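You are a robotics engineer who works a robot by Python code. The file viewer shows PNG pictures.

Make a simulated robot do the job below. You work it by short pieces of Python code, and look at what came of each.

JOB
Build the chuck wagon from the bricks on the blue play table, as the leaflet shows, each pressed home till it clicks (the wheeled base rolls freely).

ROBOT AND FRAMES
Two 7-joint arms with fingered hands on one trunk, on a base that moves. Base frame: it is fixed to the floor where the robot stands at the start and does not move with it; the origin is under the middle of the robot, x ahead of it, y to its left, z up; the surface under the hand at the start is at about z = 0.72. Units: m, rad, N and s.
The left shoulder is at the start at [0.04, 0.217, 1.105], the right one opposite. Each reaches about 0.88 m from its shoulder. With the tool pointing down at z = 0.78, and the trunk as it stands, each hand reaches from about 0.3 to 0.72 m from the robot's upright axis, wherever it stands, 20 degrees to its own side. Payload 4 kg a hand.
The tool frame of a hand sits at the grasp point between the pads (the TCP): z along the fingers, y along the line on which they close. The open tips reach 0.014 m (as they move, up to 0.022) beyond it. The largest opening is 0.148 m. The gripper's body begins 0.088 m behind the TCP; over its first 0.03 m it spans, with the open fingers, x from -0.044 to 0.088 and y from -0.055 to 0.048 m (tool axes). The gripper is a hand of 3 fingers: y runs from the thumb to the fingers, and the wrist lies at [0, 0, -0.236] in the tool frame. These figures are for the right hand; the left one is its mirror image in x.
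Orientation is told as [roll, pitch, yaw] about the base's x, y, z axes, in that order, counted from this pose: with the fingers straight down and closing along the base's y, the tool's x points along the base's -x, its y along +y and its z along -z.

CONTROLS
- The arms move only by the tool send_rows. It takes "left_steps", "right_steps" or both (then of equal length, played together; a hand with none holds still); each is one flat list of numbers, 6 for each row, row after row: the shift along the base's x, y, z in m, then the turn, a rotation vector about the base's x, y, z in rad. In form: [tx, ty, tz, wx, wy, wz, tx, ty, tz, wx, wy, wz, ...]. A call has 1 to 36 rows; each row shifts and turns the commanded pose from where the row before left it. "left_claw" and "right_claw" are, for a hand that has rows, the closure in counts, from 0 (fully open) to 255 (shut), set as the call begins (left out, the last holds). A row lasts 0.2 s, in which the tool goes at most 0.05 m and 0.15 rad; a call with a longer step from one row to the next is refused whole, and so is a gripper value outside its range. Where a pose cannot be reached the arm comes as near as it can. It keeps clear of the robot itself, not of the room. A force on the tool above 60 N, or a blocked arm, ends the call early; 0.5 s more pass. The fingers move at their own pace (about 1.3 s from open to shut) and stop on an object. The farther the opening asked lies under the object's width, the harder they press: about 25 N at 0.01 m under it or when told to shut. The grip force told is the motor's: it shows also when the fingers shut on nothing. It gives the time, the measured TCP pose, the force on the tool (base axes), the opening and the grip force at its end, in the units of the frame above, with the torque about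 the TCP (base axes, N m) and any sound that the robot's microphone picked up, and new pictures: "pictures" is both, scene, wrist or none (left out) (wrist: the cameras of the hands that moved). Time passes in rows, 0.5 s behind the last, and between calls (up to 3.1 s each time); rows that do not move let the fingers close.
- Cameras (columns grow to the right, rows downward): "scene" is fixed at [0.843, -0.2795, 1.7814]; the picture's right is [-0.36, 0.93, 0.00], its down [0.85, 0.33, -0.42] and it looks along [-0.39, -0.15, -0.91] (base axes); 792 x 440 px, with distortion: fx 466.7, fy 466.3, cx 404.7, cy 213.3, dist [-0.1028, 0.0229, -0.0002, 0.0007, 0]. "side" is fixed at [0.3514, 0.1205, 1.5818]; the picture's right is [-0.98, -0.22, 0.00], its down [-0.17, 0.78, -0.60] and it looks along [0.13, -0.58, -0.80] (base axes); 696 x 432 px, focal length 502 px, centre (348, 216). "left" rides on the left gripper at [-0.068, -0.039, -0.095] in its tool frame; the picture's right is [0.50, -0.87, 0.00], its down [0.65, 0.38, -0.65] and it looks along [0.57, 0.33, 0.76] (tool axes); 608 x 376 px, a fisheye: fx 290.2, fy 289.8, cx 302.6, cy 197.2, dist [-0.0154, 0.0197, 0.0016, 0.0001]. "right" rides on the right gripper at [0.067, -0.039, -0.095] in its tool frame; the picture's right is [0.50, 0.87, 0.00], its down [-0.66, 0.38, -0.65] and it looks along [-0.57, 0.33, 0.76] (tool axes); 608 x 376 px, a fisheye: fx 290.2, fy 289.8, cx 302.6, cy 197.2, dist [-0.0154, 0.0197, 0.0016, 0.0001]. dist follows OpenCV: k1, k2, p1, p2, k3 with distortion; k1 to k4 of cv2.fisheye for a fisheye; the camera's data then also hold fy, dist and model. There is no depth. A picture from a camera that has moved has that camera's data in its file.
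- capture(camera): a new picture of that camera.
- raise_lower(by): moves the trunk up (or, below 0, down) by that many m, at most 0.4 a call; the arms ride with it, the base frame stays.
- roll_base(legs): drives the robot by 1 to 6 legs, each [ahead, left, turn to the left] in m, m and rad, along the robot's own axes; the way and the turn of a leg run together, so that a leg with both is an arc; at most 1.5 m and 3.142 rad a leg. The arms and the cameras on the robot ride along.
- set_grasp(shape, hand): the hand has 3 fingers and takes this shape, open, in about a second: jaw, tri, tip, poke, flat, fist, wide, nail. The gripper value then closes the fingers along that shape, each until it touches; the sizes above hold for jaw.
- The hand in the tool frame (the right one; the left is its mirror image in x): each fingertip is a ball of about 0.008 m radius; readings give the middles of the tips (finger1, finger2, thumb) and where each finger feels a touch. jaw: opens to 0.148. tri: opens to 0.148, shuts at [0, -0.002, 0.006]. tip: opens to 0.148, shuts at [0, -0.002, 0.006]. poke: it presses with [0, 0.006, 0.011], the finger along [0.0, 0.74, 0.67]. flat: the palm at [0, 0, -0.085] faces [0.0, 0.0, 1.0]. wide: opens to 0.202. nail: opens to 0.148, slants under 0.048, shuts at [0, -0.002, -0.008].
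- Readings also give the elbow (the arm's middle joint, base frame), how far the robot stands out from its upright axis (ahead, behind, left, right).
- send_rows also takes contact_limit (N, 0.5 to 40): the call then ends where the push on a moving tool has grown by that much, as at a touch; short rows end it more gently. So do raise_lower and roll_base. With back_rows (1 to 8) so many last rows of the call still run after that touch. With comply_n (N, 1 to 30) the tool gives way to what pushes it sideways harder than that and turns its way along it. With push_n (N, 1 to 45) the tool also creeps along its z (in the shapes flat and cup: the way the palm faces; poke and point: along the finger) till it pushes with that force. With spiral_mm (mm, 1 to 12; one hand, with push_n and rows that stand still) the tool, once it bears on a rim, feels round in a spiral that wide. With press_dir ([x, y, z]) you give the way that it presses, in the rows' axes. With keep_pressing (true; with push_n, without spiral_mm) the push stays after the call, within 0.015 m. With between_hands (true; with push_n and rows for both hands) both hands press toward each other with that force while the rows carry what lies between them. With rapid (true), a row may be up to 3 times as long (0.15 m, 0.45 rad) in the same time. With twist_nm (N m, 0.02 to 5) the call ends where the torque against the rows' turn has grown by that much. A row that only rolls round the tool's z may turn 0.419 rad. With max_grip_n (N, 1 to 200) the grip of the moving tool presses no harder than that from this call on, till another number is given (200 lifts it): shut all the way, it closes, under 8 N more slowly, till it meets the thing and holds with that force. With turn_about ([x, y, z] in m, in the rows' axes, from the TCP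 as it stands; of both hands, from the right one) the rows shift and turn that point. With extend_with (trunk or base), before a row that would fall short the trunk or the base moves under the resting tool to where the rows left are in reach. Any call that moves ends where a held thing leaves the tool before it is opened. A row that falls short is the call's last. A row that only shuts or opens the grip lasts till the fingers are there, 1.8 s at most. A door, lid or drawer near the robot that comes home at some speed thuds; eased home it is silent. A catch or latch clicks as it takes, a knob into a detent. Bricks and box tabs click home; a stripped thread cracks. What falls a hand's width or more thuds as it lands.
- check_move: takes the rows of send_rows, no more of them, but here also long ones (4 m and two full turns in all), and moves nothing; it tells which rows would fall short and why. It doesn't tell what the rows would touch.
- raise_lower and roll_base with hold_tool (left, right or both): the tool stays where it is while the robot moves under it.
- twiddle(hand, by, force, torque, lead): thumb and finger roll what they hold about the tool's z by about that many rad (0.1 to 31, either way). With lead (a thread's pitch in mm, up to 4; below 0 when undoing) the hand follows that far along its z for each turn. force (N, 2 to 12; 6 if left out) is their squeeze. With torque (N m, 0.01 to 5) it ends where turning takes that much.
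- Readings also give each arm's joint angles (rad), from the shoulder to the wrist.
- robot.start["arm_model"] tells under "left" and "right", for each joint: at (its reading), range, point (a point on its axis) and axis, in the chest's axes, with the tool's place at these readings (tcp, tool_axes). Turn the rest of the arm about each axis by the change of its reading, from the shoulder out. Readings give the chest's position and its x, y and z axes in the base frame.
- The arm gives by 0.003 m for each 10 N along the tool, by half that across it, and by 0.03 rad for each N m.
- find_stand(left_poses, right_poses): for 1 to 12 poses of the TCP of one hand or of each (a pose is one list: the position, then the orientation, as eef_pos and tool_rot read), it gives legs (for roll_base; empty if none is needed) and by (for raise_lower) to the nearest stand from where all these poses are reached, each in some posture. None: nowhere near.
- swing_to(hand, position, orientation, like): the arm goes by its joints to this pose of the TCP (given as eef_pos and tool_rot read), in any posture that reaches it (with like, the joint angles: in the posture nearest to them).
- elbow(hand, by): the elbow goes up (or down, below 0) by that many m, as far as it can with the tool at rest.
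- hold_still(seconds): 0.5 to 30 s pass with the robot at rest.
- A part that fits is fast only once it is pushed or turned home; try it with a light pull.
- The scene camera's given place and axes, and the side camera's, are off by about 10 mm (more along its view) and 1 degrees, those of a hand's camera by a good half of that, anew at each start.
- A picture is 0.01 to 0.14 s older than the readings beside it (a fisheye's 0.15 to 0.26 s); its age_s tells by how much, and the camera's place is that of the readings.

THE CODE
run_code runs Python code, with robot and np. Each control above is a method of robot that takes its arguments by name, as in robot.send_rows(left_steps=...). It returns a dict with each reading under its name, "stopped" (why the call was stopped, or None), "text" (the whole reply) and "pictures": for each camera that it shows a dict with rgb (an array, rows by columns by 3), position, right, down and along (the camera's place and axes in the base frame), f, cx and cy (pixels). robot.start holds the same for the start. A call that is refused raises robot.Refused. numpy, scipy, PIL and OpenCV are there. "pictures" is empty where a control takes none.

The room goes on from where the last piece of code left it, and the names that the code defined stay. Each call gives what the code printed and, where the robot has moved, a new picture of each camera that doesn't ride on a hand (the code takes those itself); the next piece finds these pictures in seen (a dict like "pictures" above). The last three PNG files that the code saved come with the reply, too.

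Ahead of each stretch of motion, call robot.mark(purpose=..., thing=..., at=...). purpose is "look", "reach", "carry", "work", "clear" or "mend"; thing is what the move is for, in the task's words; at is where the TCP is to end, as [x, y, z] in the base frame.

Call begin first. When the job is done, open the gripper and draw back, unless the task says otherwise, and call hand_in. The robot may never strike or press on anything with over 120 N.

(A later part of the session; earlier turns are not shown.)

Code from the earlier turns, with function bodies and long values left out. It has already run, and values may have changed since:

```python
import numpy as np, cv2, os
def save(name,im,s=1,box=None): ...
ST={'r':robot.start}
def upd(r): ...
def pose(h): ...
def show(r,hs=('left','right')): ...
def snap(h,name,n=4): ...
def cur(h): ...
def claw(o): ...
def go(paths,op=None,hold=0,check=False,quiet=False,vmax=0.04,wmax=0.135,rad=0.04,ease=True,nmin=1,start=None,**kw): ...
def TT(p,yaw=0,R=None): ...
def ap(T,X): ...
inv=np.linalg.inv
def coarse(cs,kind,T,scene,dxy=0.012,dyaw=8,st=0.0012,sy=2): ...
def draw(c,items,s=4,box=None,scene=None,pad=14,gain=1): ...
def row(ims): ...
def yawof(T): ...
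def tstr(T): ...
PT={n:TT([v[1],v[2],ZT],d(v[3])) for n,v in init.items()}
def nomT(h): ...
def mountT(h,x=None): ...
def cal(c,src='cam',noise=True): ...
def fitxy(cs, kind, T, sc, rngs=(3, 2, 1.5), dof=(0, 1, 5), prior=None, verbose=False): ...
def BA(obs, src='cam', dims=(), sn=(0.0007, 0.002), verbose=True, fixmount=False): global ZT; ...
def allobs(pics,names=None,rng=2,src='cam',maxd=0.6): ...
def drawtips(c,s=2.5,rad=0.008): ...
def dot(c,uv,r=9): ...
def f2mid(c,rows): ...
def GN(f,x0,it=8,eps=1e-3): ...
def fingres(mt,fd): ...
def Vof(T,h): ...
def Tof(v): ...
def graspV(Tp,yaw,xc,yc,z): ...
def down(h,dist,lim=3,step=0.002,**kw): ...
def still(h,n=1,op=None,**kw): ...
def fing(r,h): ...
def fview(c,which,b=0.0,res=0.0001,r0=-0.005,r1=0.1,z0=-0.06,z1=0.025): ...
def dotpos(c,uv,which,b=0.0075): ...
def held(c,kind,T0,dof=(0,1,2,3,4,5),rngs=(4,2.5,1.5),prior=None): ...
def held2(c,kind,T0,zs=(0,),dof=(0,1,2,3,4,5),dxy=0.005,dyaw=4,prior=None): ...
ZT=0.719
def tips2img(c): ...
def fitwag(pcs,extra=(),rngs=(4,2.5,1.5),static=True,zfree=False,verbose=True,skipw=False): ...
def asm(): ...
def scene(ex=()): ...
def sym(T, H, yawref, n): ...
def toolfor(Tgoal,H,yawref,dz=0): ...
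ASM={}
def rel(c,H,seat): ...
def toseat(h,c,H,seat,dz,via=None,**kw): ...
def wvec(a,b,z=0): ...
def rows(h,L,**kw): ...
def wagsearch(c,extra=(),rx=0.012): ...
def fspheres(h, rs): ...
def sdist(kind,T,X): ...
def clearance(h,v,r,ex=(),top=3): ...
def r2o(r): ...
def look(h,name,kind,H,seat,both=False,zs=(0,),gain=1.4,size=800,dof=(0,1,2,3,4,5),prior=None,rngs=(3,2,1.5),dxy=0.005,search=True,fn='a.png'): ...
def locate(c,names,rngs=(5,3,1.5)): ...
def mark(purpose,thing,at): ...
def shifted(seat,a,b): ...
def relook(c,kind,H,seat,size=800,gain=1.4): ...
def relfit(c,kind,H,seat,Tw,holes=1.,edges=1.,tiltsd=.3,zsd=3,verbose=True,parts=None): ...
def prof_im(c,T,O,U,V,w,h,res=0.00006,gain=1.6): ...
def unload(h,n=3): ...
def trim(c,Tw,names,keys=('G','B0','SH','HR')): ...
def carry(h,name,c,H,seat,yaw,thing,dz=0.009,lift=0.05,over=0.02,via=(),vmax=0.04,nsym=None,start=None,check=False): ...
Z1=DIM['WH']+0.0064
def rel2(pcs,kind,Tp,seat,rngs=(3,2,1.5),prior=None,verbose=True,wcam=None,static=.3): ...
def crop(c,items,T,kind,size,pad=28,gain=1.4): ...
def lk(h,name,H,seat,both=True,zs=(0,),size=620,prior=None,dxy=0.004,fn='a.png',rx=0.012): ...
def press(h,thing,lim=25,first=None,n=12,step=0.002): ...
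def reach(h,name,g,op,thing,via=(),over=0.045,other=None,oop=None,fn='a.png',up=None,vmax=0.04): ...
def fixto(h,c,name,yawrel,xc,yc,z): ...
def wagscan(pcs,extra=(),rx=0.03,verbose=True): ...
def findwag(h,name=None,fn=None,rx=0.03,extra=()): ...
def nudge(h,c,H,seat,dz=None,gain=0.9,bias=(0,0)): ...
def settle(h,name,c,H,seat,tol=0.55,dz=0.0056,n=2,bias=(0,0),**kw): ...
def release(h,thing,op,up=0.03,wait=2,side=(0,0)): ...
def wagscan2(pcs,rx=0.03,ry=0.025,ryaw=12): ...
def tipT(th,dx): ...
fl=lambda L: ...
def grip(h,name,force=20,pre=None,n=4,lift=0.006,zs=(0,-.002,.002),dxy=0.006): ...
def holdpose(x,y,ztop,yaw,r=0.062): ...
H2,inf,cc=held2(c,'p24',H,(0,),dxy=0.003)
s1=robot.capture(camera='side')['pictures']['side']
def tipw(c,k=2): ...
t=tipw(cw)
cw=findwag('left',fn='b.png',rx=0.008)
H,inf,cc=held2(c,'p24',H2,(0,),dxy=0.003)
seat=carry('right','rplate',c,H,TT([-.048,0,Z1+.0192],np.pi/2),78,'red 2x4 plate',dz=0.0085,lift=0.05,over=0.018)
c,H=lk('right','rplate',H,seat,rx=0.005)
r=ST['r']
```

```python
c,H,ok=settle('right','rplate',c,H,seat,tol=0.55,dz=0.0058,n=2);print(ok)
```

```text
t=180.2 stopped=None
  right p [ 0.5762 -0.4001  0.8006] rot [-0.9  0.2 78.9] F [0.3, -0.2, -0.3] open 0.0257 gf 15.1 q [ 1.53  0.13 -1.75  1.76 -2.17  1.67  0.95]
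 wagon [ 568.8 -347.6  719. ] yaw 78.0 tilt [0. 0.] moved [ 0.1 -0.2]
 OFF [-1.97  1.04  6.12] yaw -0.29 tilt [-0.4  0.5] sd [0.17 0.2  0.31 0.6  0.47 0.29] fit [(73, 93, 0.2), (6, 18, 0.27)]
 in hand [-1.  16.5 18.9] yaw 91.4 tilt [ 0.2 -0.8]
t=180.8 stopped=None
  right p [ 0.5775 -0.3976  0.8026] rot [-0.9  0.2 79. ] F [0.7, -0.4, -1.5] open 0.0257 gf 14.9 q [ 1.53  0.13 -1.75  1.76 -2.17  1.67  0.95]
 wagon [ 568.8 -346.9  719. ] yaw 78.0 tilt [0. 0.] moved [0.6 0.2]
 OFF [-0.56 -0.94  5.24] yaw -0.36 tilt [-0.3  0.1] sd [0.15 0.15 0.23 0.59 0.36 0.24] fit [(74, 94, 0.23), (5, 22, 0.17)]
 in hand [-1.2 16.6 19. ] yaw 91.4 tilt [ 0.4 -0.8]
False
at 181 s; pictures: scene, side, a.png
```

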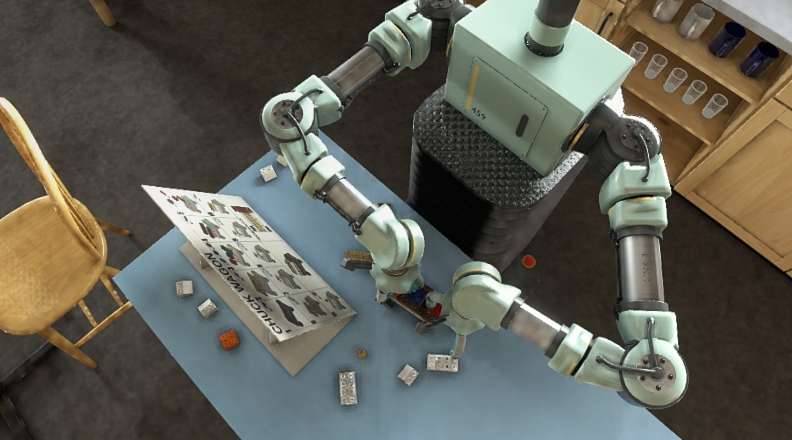

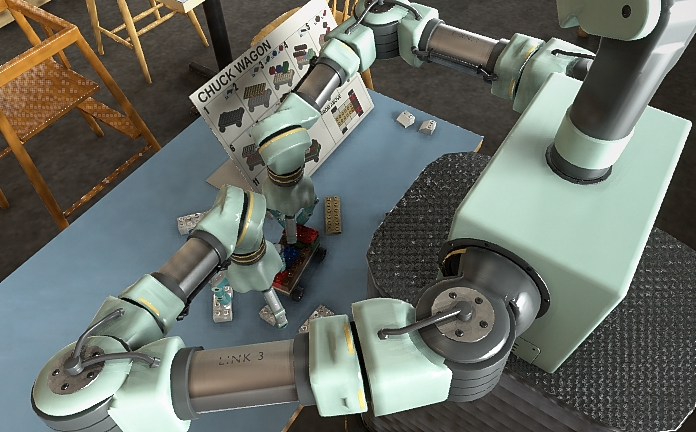

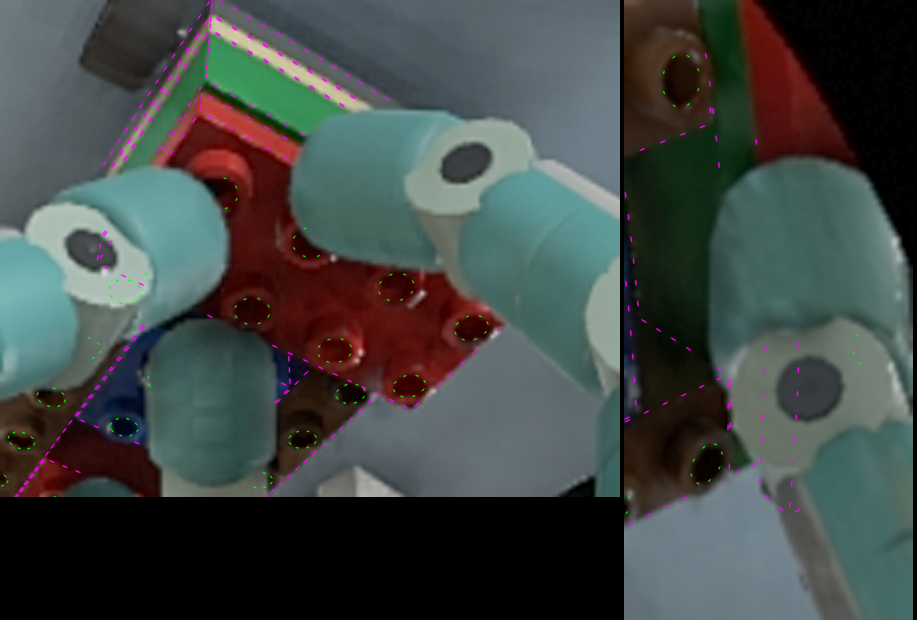

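```python
r=rows('right',[np.r_[wvec(0.5,0.9,-0.3),0,0,0.005]])
c,H=lk('right','rplate',H,seat,rx=0.004)
if np.hypot(*c['off'][:2])<1.0:
    mark('work','red 2x4 plate',pose('right')[0]-[0,0,0.006])
    r=rows('right',[[0,0,0]]*6,push_n=38,press_dir=[0,0,-1],spiral_mm=2);fing(r,'right');print(r['left_wrist_force'])
    c,H=lk('right','rplate',H,seat,zs=(0,-.002,-.004),rx=0.006)
```

```text
t=181.2 stopped=None
  right p [ 0.5774 -0.3975  0.8024] rot [-0.9  0.1 79.4] F [-0.2, -0.3, -0.6] open 0.0257 gf 14.1 q [ 1.54  0.13 -1.75  1.76 -2.17  1.67  0.94]
 wagon [ 568.7 -347.3  719. ] yaw 78.0 tilt [0. 0.] moved [-0.4  0. ]
 OFF [ 0.18 -0.95  5.3 ] yaw -0.09 tilt [-0.   0.1] sd [0.15 0.15 0.23 0.6  0.35 0.24] fit [(73, 92, 0.21), (4, 23, 0.08)]
 in hand [-1.  16.5 18.8] yaw 91.4 tilt [ 0.2 -0.8]
t=189.8 stopped=stopped in row 6 (right hand): it sank and bears again, or is held from two sides; the commanded pose is now the measured one
  right p [ 0.5817 -0.3981  0.7934] rot [ 2.6  0.5 79.1] F [-0.9, 0.8, 4.0] open 0.0258 gf 15.0 q [ 1.52  0.1  -1.76  1.66 -2.1   1.68  0.86]
  >> ['the right tool went since the first touch: [0.0049, -0.0007, -0.007]']
{'right_fingertips': [[0.0181, 0.0058, 0.0032], [-0.02, 0.0061, 0.0038], [-0.0001, -0.0067, -0.0001]], 'right_touch': [[0.0147, 0.007, 0.011], [-0.0174, 0.0073, 0.0107], [-0.001, -0.0059, 0.0067]]}
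[-1.1, 0.6, 11.4]
 wagon [ 568.8 -346.1  719. ] yaw 78.0 tilt [0. 0.] moved [1.3 0.1]
 OFF [-0.22 -0.22  1.85] yaw -0.09 tilt [-1.  -2.4] sd [0.17 0.16 0.25 0.52 0.36 0.24] fit [(76, 92, 0.21), (6, 18, 0.14)]
 in hand [-0.9 21.4 15.2] yaw 91.2 tilt [1.4 0.3]
at 190 s; pictures: scene, side, a.png
```

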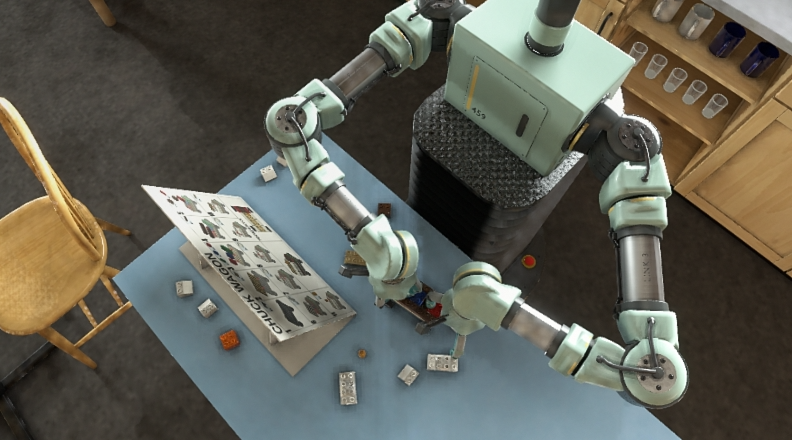

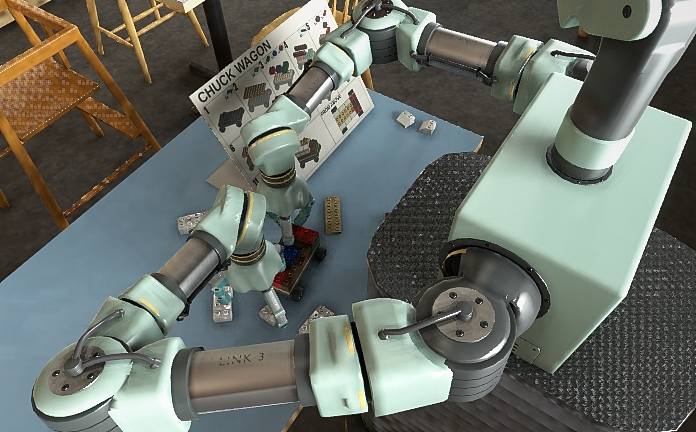

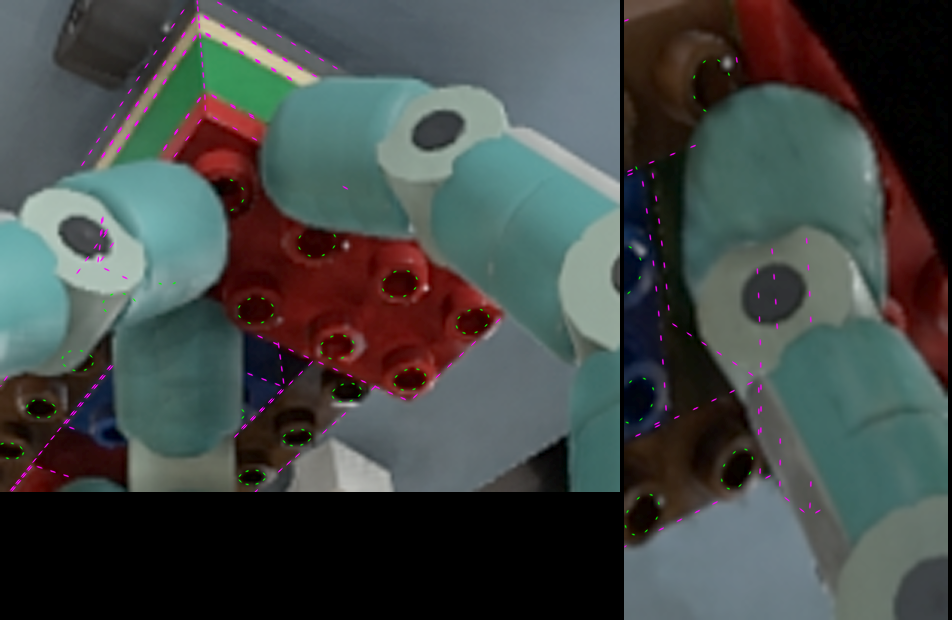

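```python
def presspose(h,c,x,y,ztop,dz=0.003):
    # closed tips over wagon point (x,y); their lowest point is about 15 mm below the TCP
    s=Vof(cal(c)['tool'],h);p=np.ravel(ap(PT['wagon'],np.array([x,y,ztop])))
    return s,np.r_[p[:2],p[2]+0.015+dz,s[3],0,0]
s,v=presspose('right',c,-.048,0.005,Z1+.0256+.0043+.002);print(s,v)
mark('work','red 2x4 plate',v)
r=rows('right',[[0,0,0.001],[0,0,0.003],[0,0,0.005],[0,0,0.004]],right_claw=claw(0.04))
s2=s+[0,0,.013,0,0,0]
r=go({'right':[v+[0,0,0.002,0,0,0]]},start={'right':s2},op={'right':0},nmin=4,vmax=0.01);fing(r,'right')
c=snap('right','rp_p');wagsearch(c,(),0.003);fitwag([c],(),(3,2,1.5))
o,E,B=rel2([c],'p24',PT['wagon']@TT([0,0,.0015])@seat,seat)
print([np.round(tipw(c,k),1) for k in range(3)])
save('a.png',crop(cal(c),asm()+[('p24',B)],B,'p24',700))
```

```text
[ 0.58047357 -0.39826945  0.79232798  1.37965163  0.00315864  0.04634418] [ 0.55391851 -0.39195253  0.807       1.37965163  0.          0.        ]
t=191.3 stopped=None
  right p [ 0.5827 -0.3981  0.805 ] rot [ 2.1  0.5 79. ] F [0.1, -0.4, 0.0] open 0.0417 gf 0.0 q [ 1.54  0.1  -1.75  1.67 -2.1   1.69  0.87]
t=192.8 stopped=None
  right p [ 0.5552 -0.3923  0.8086] rot [-0.2  0.1 78.8] F [-0.6, 0.2, -0.1] open 0.0 gf 4.3 q [ 1.54  0.14 -1.74  1.83 -2.16  1.69  1.01]
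   miss mm [ 1.3 -0.3 -0.4] deg [-0.21 -0.1  -0.21]
{'right_fingertips': [[0.0066, 0.0055, 0.007], [-0.0077, 0.0047, 0.0069], [0.0006, -0.0072, 0.0069]]}
wagon [ 569.2 -346.2  719. ] yaw 78.0 tilt [0. 0.] moved [-0.06  0.61  0.02  0.03] sd [0.21 0.21 0.11] n 319/375 med 0.32 nz [-0.4  1.1  0.9 -1.1 -0.6 -1.7]
 OFF [ 1.16  0.25 -1.13] yaw -0.01 tilt [-1.2 -1.7] sd [0.18 0.34 0.59 1.08 0.72 0.38] fit [(51, 61, 0.22)]
[array([-55. ,  10.2,  81.3]), array([-40.7,   9.7,  81.5]), array([-48.7,  -2.4,  81.4])]
at 193 s; pictures: scene, side, a.png
```

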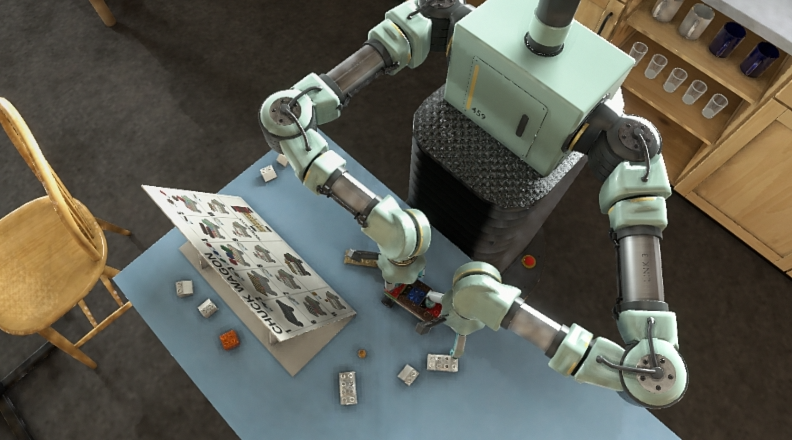

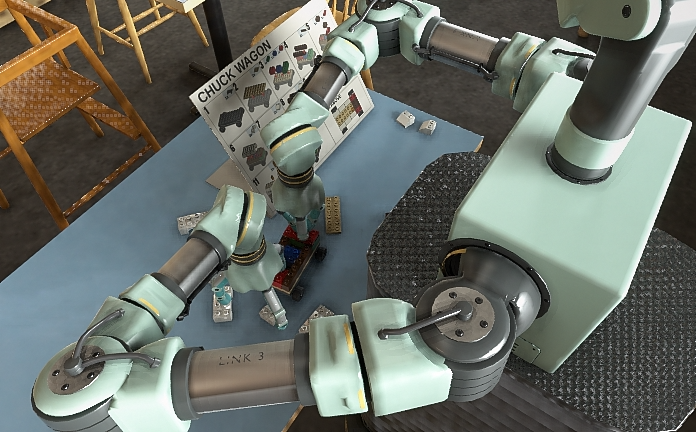

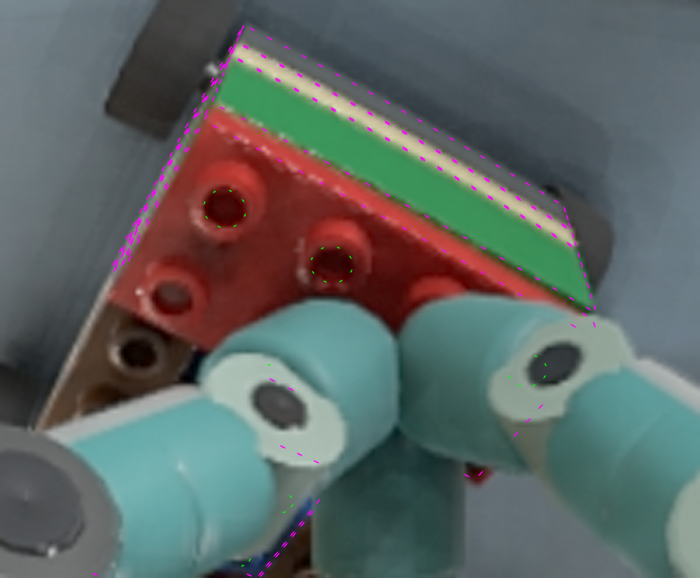

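```python
r=press('right','red 2x4 plate',38,first=[0,0,-0.004],n=13);print(r['left_wrist_force'])
c=snap('right','rp_p2');wagsearch(c,(),0.005);fitwag([c],(),(3,2,1.5))
o,E,B=rel2([c],'p24',PT['wagon']@TT([0,0,.0005])@seat,seat)
save('a.png',crop(cal(c),asm()+[('p24',B)],B,'p24',700))
```

```text
t=196.0 stopped=stopped in row 13 (right hand): the force on the tool changed by as much as was asked; the commanded pose now lies on the row's line, as far along as the tool got heard=click
  right p [ 0.5559 -0.392   0.8027] rot [ 0.   0.  78.8] F [-0.7, -1.1, 5.2] open 0.0 gf 15.0 q [ 1.53  0.13 -1.75  1.82 -2.17  1.68  1.  ]
  >> ['heard: click']
{'right_fingertips': [[0.0056, 0.0044, 0.006], [-0.0057, 0.0033, 0.0055], [-0.0008, -0.0047, 0.006]]}
[-1.6, 1.4, 9.1]
wagon [ 569.1 -346.7  719. ] yaw 78.0 tilt [0. 0.] moved [-2.07  0.02 -0.01  0.05] sd [0.21 0.2  0.11] n 329/396 med 0.36 nz [ 0.4  1.   1.1 -2.1  0.6 -1.2]
 OFF [ 1.38  0.14 -2.56] yaw 0.00 tilt [-1.1  0.1] sd [0.15 0.37 0.59 0.86 0.69 0.38] fit [(52, 66, 0.15)]
at 196 s; pictures: scene, side, a.png
```

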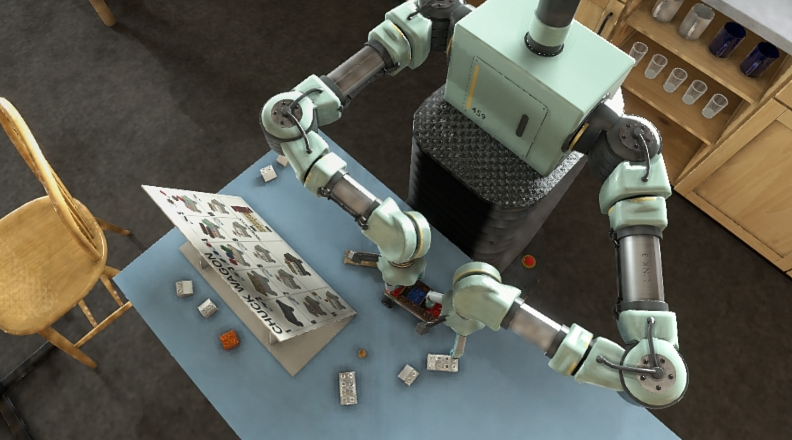

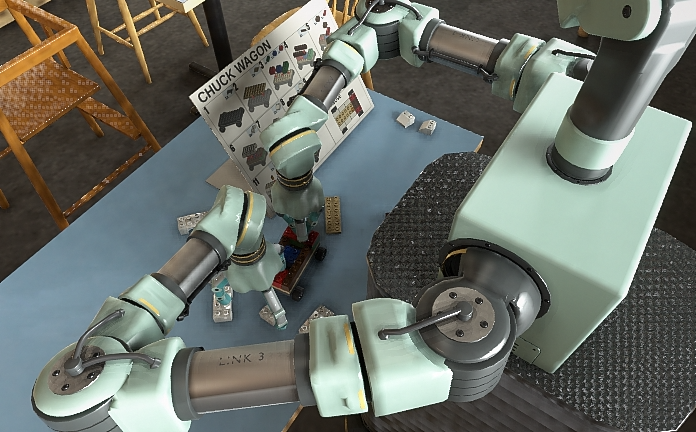

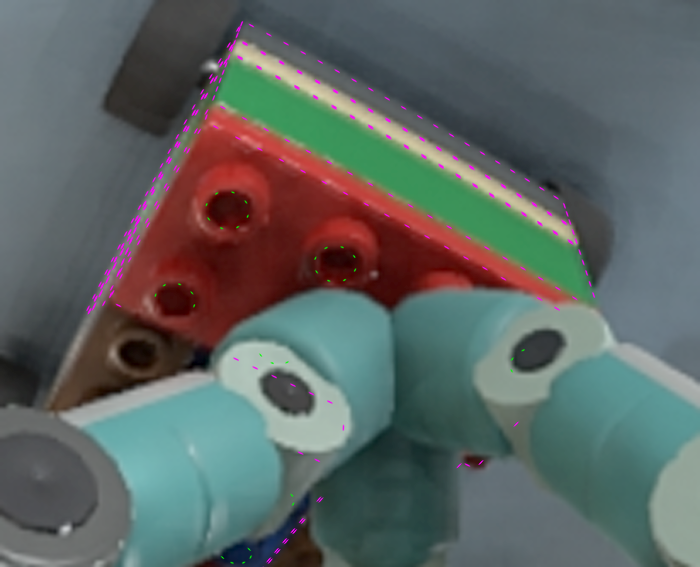

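```python
ASM['rplate']=seat.copy()
g=graspV(PT['brown'],yawof(PT['brown'])+np.pi/2,0,0.003,ZT+0.024)
c0=cur('right')
go({'right':[c0+[0,0,.025,0,0,0],g+[0,0,.05,0,0,0],g]},check=True)
c=reach('right','brown',g,0.056,'brown 2x2 brick',up=0.025,over=0.05)
pre=fixto('right',c,'brown',np.pi/2,0,0.003,ZT+0.024);print(pre,ST['r']['left_wrist_force'])
```

```text
8 rows: every row is in reach
right fingertips at the last pose, as now bent (base frame): [[0.391, -0.507, 0.736], [0.387, -0.497, 0.737], [0.398, -0.499, 0.736]]
clear [(61.0, 'p26', 'th'), (91.7, 'wagon', 'th'), (99.7, 'green', 'th')] [(9.5, 'brown', 'f2')]
t=199.2 stopped=None
  right p [ 0.3938 -0.5021  0.7408] rot [ -0.2   0.2 111.3] F [0.2, 0.2, 0.1] open 0.0553 gf 0.0 q [ 1.48  0.53 -2.03  2.41 -2.48  1.55  0.76]
   miss mm [ 0.7 -0.2 -2.2] deg [ 0.15 -0.08 -0.28]
nz [ 1.7  0.2 -0.5  0.5  0.3 -1.7]
brown moved [-0.   0.1] 0.5 94 104 0.19 | in tool [-2.2  3.1 22. ] yaw -90.3 tilt [ 0.2 -0.2]
[-0.0007509   0.00198613  0.00196253  0.          0.          0.00493432] [0.5, -0.1, 10.2]
at 199 s; pictures: scene, side, a.png
```

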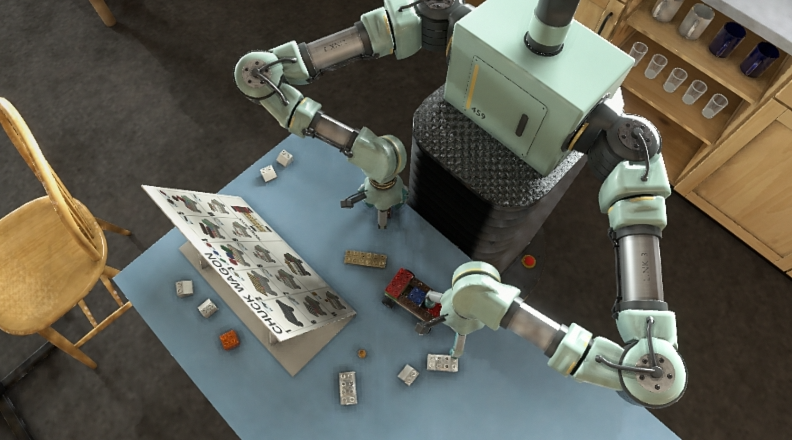

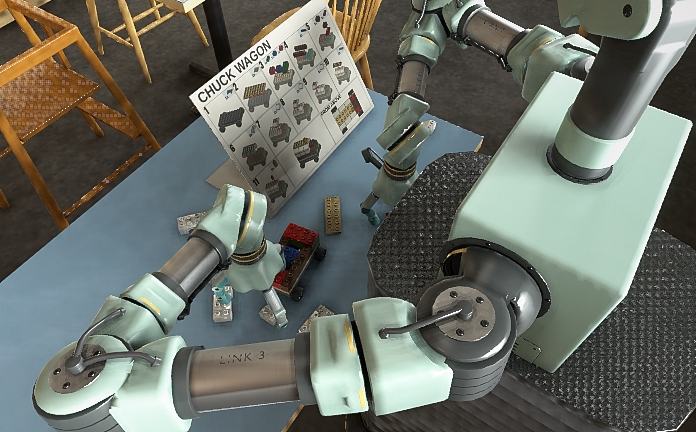

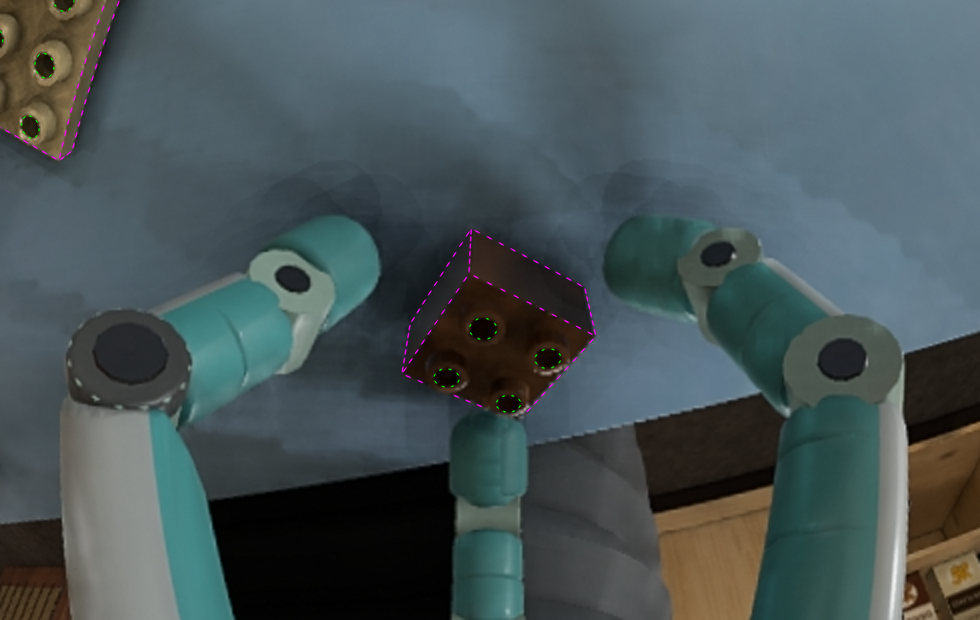

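```python
c,H=grip('right','brown',20,pre=np.array([-0.0005,0.0013,0.001,0,0,0.004]),n=4)
if ST['r']['right_gripper_force']>8 and abs(H[2,3]-0.023)<0.005 and np.abs(H[:2,2]).max()<0.15:
    seat=carry('right','brown',c,H,TT([-.048,0,Z1+.0256]),78,'brown 2x2 brick',dz=0.0085,lift=0.06,over=0.018)
    c,H=lk('right','brown',H,seat,rx=0.005,fn='b.png')
```

```text
t=200.7 stopped=None
  right p [ 0.393  -0.5017  0.7417] rot [ -0.2   0.2 111.3] F [0.3, -0.1, 0.1] open 0.0305 gf 20.1 q [ 1.48  0.52 -2.03  2.42 -2.48  1.56  0.76]
t=201.6 stopped=None
  right p [ 0.3928 -0.5008  0.7486] rot [ -0.2   0.2 111.3] F [0.5, 1.3, -0.5] open 0.03 gf 19.9 q [ 1.49  0.52 -2.02  2.43 -2.47  1.57  0.76]
{'right_fingertips': [[0.0209, 0.0109, 0.0048], [-0.0209, 0.0107, 0.0049], [0.0005, -0.0178, 0.0036]], 'right_touch': [[0.0156, 0.011, 0.0047], [-0.0152, 0.0107, 0.0051], [-0.0004, -0.0133, 0.0047]]}
in hand [-0.6  3.3 20.9] yaw -89.7 tilt [0.4 1. ] {'n': 67, 'tot': 72, 'med': 0.13, 'sd': array([0.2 , 0.28, 0.38, 0.4 , 0.45, 0.32])}
t=204.7 stopped=None
  right p [ 0.5622 -0.3946  0.8127] rot [ 1.   0.3 78.7] F [0.6, 0.2, -0.3] open 0.0293 gf 20.1 q [ 1.53  0.13 -1.74  1.78 -2.15  1.7   0.96]
   miss mm [-0.3  0.3  0.6] deg [ 0.39  0.08 -0.07]
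{'right_fingertips': [[0.0219, 0.0118, 0.0042], [-0.0198, 0.0116, 0.005], [0.0004, -0.0171, 0.0043]], 'right_touch': [[0.0162, 0.0125, 0.0054], [-0.0165, 0.0116, 0.0048], [-0.0001, -0.0115, 0.004]]}
 wagon [ 570.1 -340.7  719. ] yaw 78.0 tilt [0. 0.] moved [6.2 0.3]
 OFF [-6.76  1.43  8.61] yaw 1.08 tilt [1.5 1.2] sd [0.17 0.21 0.21 0.66 0.49 0.4 ] fit [(67, 72, 0.25), (3, 4, 0.13)]
 in hand [ 0.3  3.7 20.5] yaw -90.4 tilt [-1.2  2.2]
at 205 s; pictures: scene, side, a.png, b.png
```

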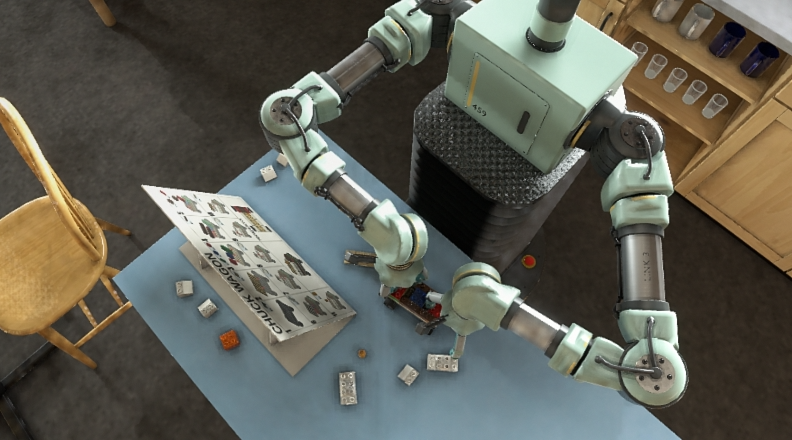

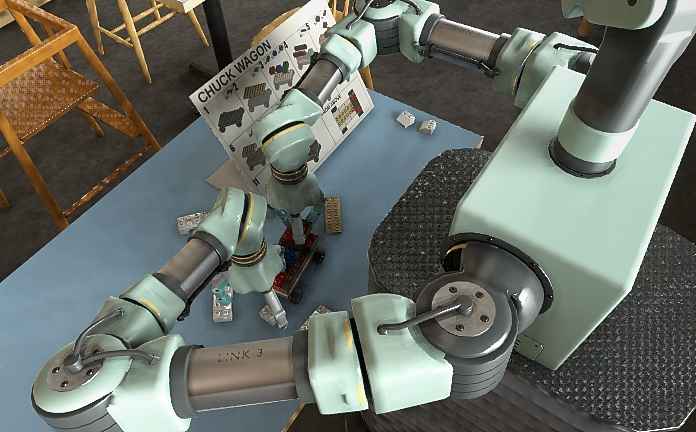

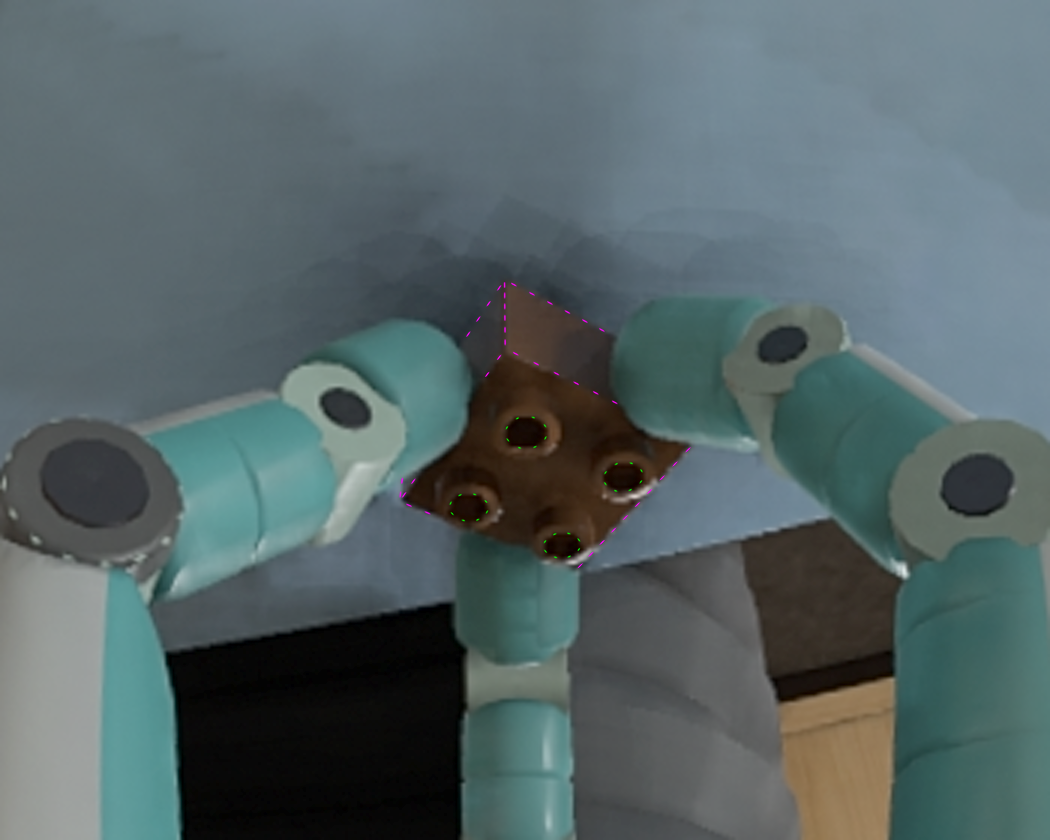

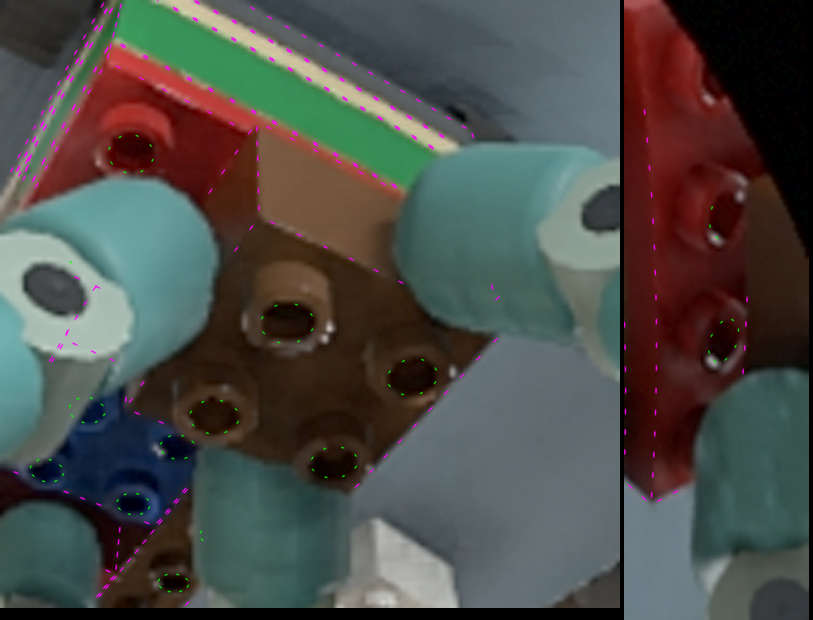

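```python
c,H,ok=settle('right','brown',c,H,seat,tol=0.55,dz=0.0058,n=2);print(ok)
```

```text
t=205.4 stopped=None
  right p [ 0.5653 -0.3895  0.8096] rot [ 1.9 -1.  77.6] F [-0.6, -0.8, 0.6] open 0.0289 gf 20.1 q [ 1.51  0.12 -1.73  1.75 -2.14  1.68  0.96]
 wagon [ 570.  -341.2  719. ] yaw 78.0 tilt [0. 0.] moved [-0.5 -0. ]
 OFF [-0.32  0.32  5.38] yaw -0.04 tilt [-1. -0.] sd [0.15 0.16 0.22 0.49 0.47 0.36] fit [(71, 74, 0.17), (5, 7, 0.04)]
 in hand [-0.1  3.9 20.7] yaw -90.3 tilt [-0.   1.9]
True
at 205 s; pictures: scene, side, a.png
```

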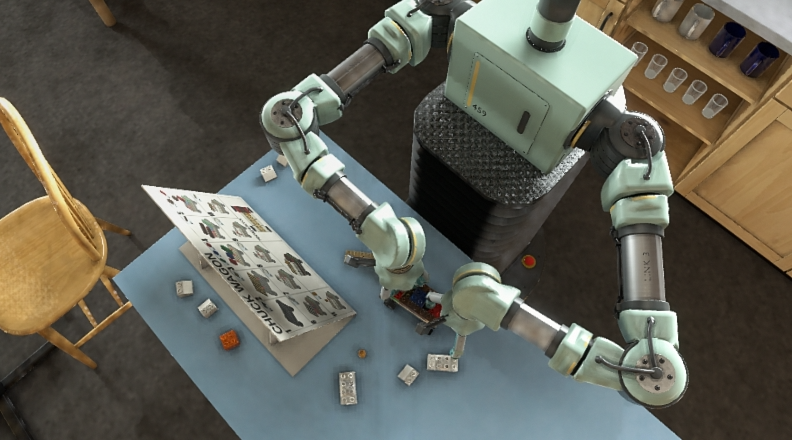

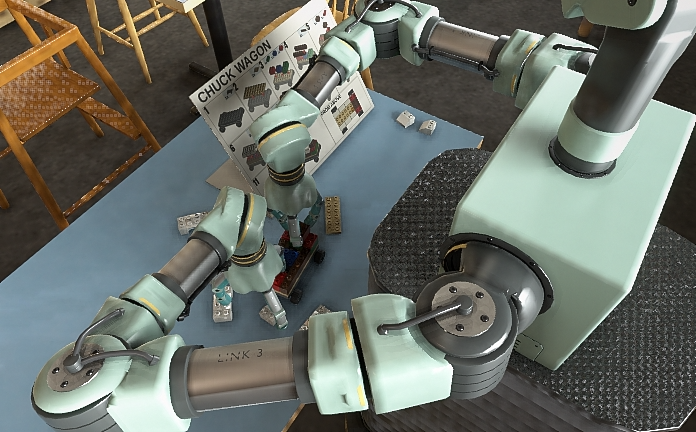

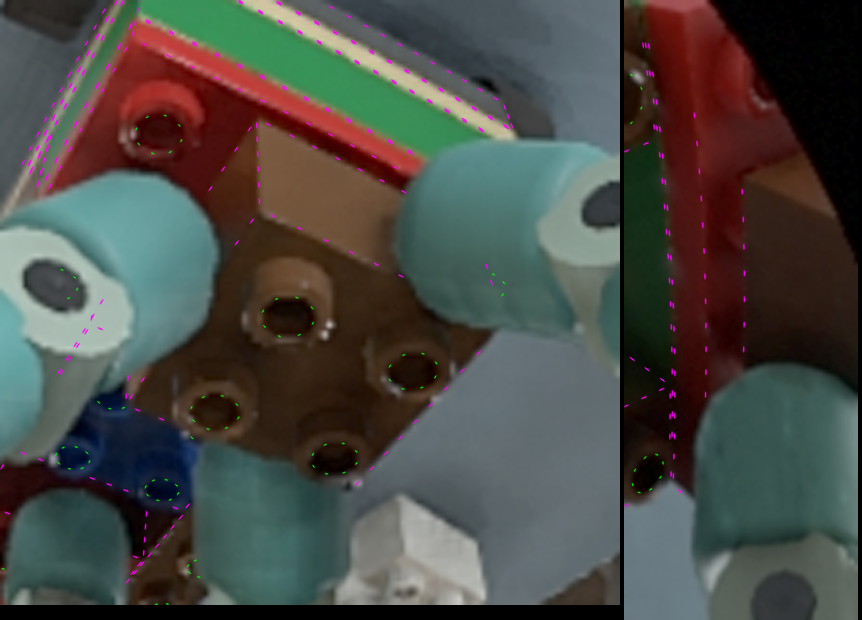

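```python
r=press('right','brown 2x2 brick',32,n=13);print(r['left_wrist_force'])
c,H=lk('right','brown',H,seat,zs=(0,-.002,-.004),rx=0.008)
```

```text
t=208.8 stopped=stopped in row 13 (right hand): the force on the tool changed by as much as was asked; the commanded pose now lies on the row's line, as far along as the tool got heard=click
  right p [ 0.5674 -0.3885  0.8009] rot [ 1.8 -1.3 77.6] F [-1.3, 0.6, 4.7] open 0.0323 gf 19.9 q [ 1.5   0.12 -1.74  1.74 -2.15  1.67  0.96]
  >> ['heard: click']
{'right_fingertips': [[0.0208, 0.0097, 0.0047], [-0.0199, 0.0107, 0.0045], [0.0001, -0.015, 0.0031]], 'right_touch': [[0.016, 0.0102, 0.0045], [-0.0153, 0.0111, 0.0032], [0.0003, -0.0115, 0.0034]]}
[-1.0, -0.2, 10.1]
 wagon [ 571.1 -340.   719. ] yaw 77.8 tilt [0. 0.] moved [ 1.4 -0.8]
 OFF [ 0.07  0.04 -0.24] yaw -0.06 tilt [-0.5 -0.1] sd [0.13 0.14 0.15 0.45 0.44 0.34] fit [(68, 76, 0.22), (13, 17, 0.19)]
 in hand [-0.1  5.2 17.9] yaw -90.2 tilt [-0.7  1.8]
at 209 s; pictures: scene, side, a.png
```

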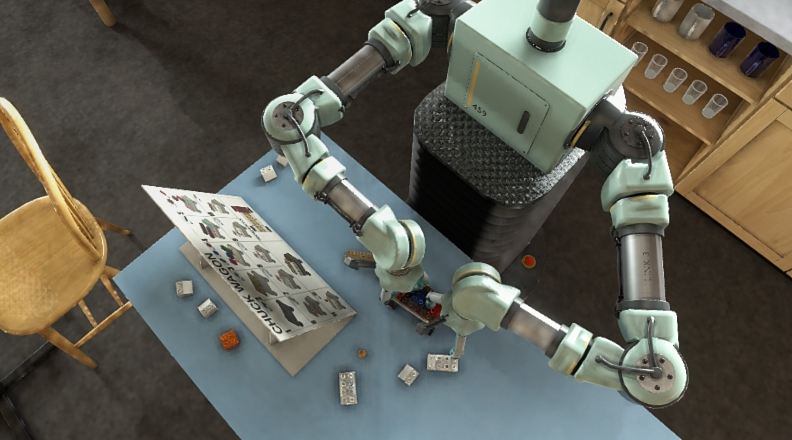

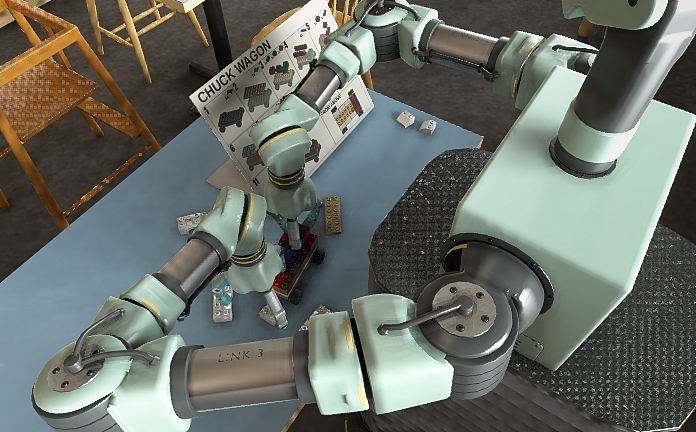

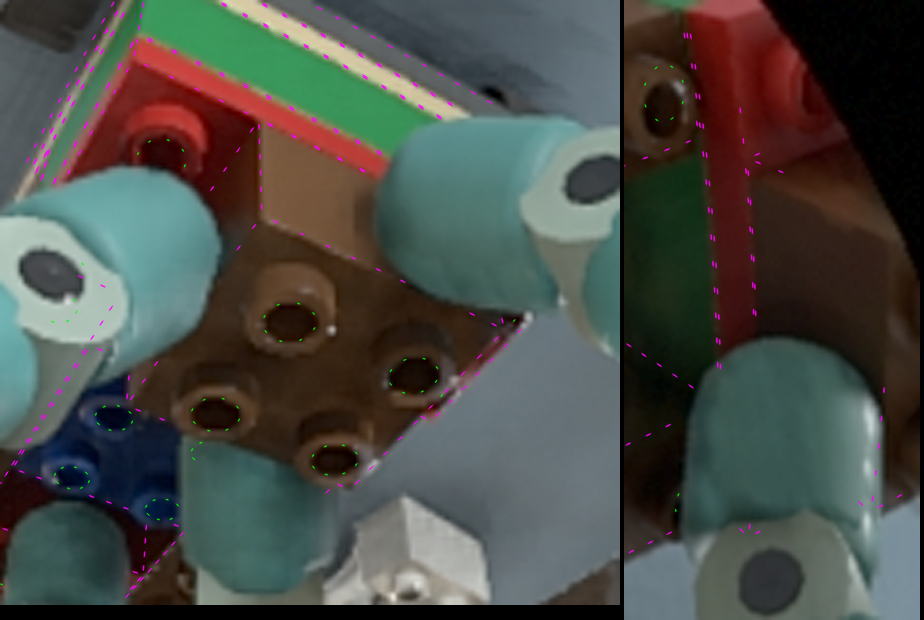

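```python
ASM['brown']=seat.copy()
W0=PT['wagon'].copy()
for dx in (0,-0.02,-0.03):
    PT['wagon']=W0@TT([dx,0,0])
    for n in('archn','archm','archf'):
        for yr in(0,np.pi):
            g=graspV(PT[n],yawof(PT[n])+yr,0,0.020,ZT+0.023)
            print(dx,n,round(np.degrees(g[3])),np.round(g[:2]*1e3),clearance('left',g,0.050,[n],2))
PT['wagon']=W0
print(np.round(ap(inv(W0)@PT['p26'],np.array([[.048,.016,0],[.048,-.016,0]]))*1e3))
c=snap('left','Lh');save('a.png',draw(cal(c),scene(),2.4,(0,0,608,376),gain=1.2))
```

```text
0 archn 65 [ 509. -250.] [(-12.2, 'n16', 'th'), (-11.2, 'plateL', 'th')]
0 archn 245 [ 472. -233.] [(40.9, 'sa', 'f2'), (42.6, 'wagon', 'f1')]
0 archm 109 [ 692. -236.] [(16.6, 'sb', 'f2'), (39.8, 'wagon', 'f2')]
0 archm 289 [ 654. -249.] [(-0.2, 'red', 'th'), (1.6, 'sb', 'f1')]
0 archf 29 [ 808. -424.] [(9.8, 'cone', 'f2'), (81.8, 'sb', 'f2')]
0 archf 209 [ 789. -389.] [(22.9, 'sb', 'th'), (29.0, 'cone', 'f1')]
-0.02 archn 65 [ 509. -250.] [(6.9, 'n16', 'th'), (7.3, 'red', 'th')]
-0.02 archn 245 [ 472. -233.] [(40.9, 'sa', 'f2'), (42.6, 'wagon', 'f1')]
-0.02 archm 109 [ 692. -236.] [(16.6, 'sb', 'f2'), (39.8, 'wagon', 'f2')]
-0.02 archm 289 [ 654. -249.] [(1.6, 'sb', 'f1'), (5.3, 'sa', 'th')]
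-0.02 archf 29 [ 808. -424.] [(9.8, 'cone', 'f2'), (81.8, 'sb', 'f2')]
-0.02 archf 209 [ 789. -389.] [(22.9, 'sb', 'th'), (29.0, 'cone', 'f1')]
-0.03 archn 65 [ 509. -250.] [(8.0, 'sa', 'th'), (16.9, 'n16', 'th')]
-0.03 archn 245 [ 472. -233.] [(40.9, 'sa', 'f2'), (42.6, 'wagon', 'f1')]
-0.03 archm 109 [ 692. -236.] [(16.6, 'sb', 'f2'), (39.8, 'wagon', 'f2')]
-0.03 archm 289 [ 654. -249.] [(1.6, 'sb', 'f1'), (5.3, 'sa', 'th')]
-0.03 archf 29 [ 808. -424.] [(9.8, 'cone', 'f2'), (81.8, 'sb', 'f2')]
-0.03 archf 209 [ 789. -389.] [(22.9, 'sb', 'th'), (29.0, 'cone', 'f1')]
[[-126.   53.    0.]
 [-111.   24.    0.]]
at 209 s; pictures: a.png
```

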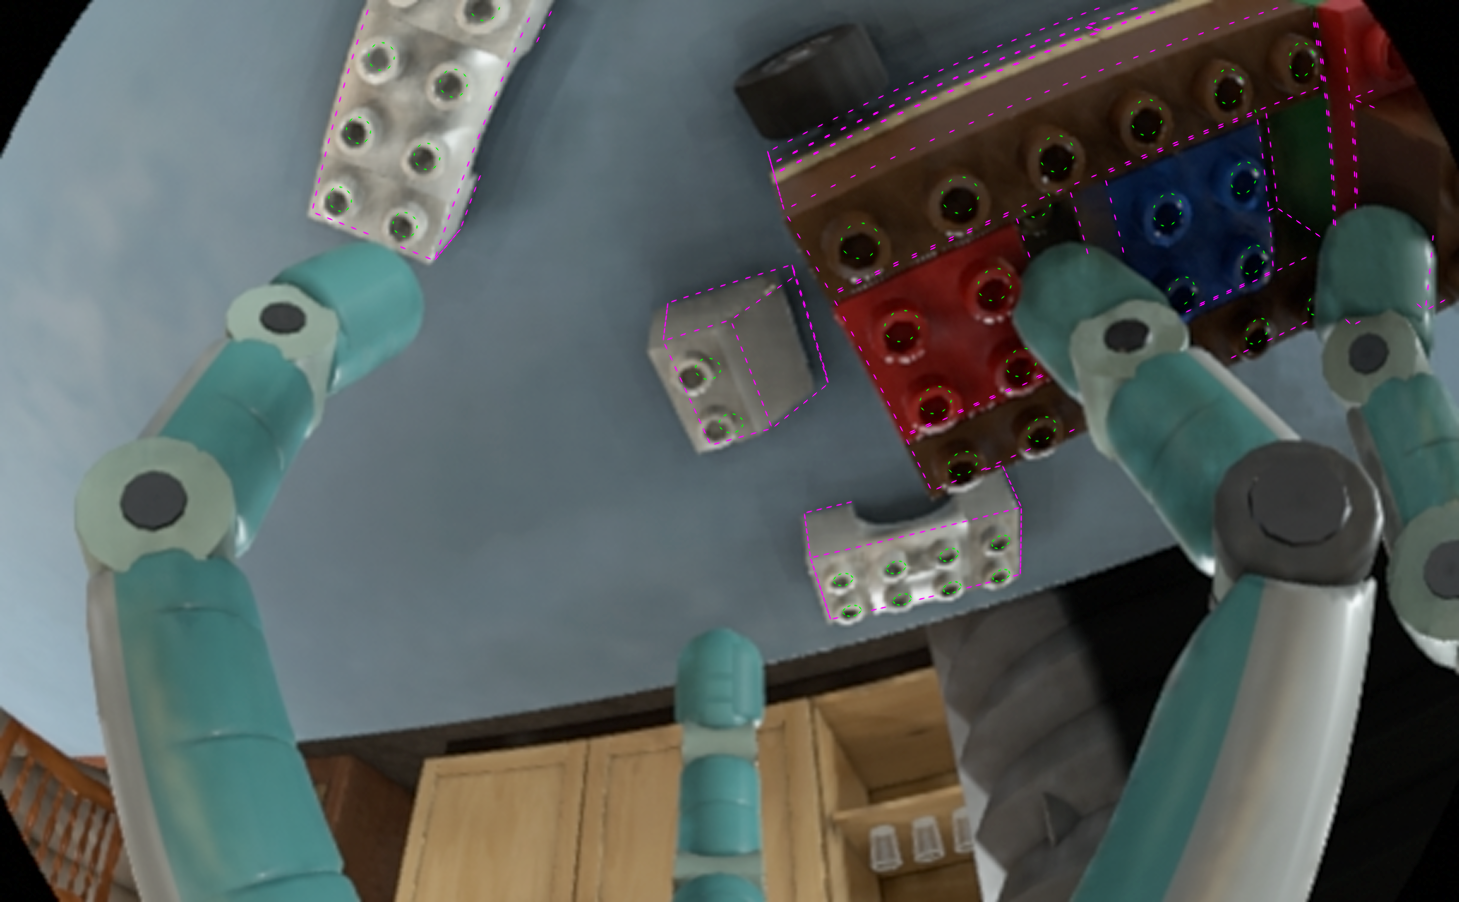

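```python
cc=cal(c);T=coarse([cc],'slope',PT['sa'],scene(['sa']),0.006,8);T,inf=fitxy([cc],'slope',T,scene(['sa']));print(tstr(T),inf);PT['sa']=T
mark('work','roll the wagon clear of the near arch',pose('right')[0]+wvec(-25,0))
L=[[0,0,0.008],[0,0,0.012],[0,0,0.012,0,0,0.06],[0,0,0.008,0,0,0.12],[0,0,0.004,0,0,0.13],[0,0,0,0,0,0.13],[0,0,0,0,0,0.13]]
Rr=[[0,0,0],[0,0,0.0008],wvec(-3,0),wvec(-7,0),wvec(-7,0),wvec(-5,0),wvec(-3,0)]
fl=lambda L:[float(x) for r_ in L for x in (list(r_)+[0,0,0])[:6]]
r=upd(robot.send_rows(left_steps=fl(L),right_steps=fl(Rr)));show(r,['left','right'])
PT['wagon']=PT['wagon']@TT([-.025,0,0])
r=release('right','brown 2x2 brick',0.054,up=0.03);fing(r,'right')
cw=findwag('right',fn='a.png',rx=0.012)
```

```text
[ 577.5 -243.   719. ] yaw -112.6 tilt [0. 0.] {'n': 93, 'tot': 98, 'med': 0.16, 'sd': array([0.08, 0.11, 0.35])}
t=211.7 stopped=None
  left p [ 0.5888 -0.2491  0.827 ] rot [ 0.2  0.4 20.3] F [0.7, 0.4, 0.0] open 0.1104 gf 0.0 q [ 1.46  0.8  -1.63  2.23 -2.28  1.82  0.04]
  right p [ 0.5622 -0.4112  0.8002] rot [ 1.5 -1.3 77.6] F [-0.8, 0.4, 3.4] open 0.0321 gf 20.8 q [ 1.5   0.19 -1.74  1.79 -2.15  1.66  0.95]
t=214.8 stopped=None
  right p [ 0.5618 -0.4122  0.8304] rot [ 1.7 -1.3 77.8] F [-0.5, 0.3, -0.1] open 0.0549 gf 0.2 q [ 1.56  0.19 -1.72  1.81 -2.11  1.7   0.94]
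{'right_fingertips': [[0.0295, 0.0175, 0.0058], [-0.0301, 0.0171, 0.0065], [0.0006, -0.0351, 0.0059]]}
 scan 2 mm score 5263 next 3614 at 11 median 3273
wagon [ 565.6 -363.7  719. ] yaw 78.0 tilt [0. 0.] moved [-2.29  0.39  0.16  0.06] sd [0.23 0.21 0.08] n 778/817 med 0.24 nz [ 0.4  0.8  2.4 -0.6  0.6  0.2]
at 215 s; pictures: scene, side, a.png
```

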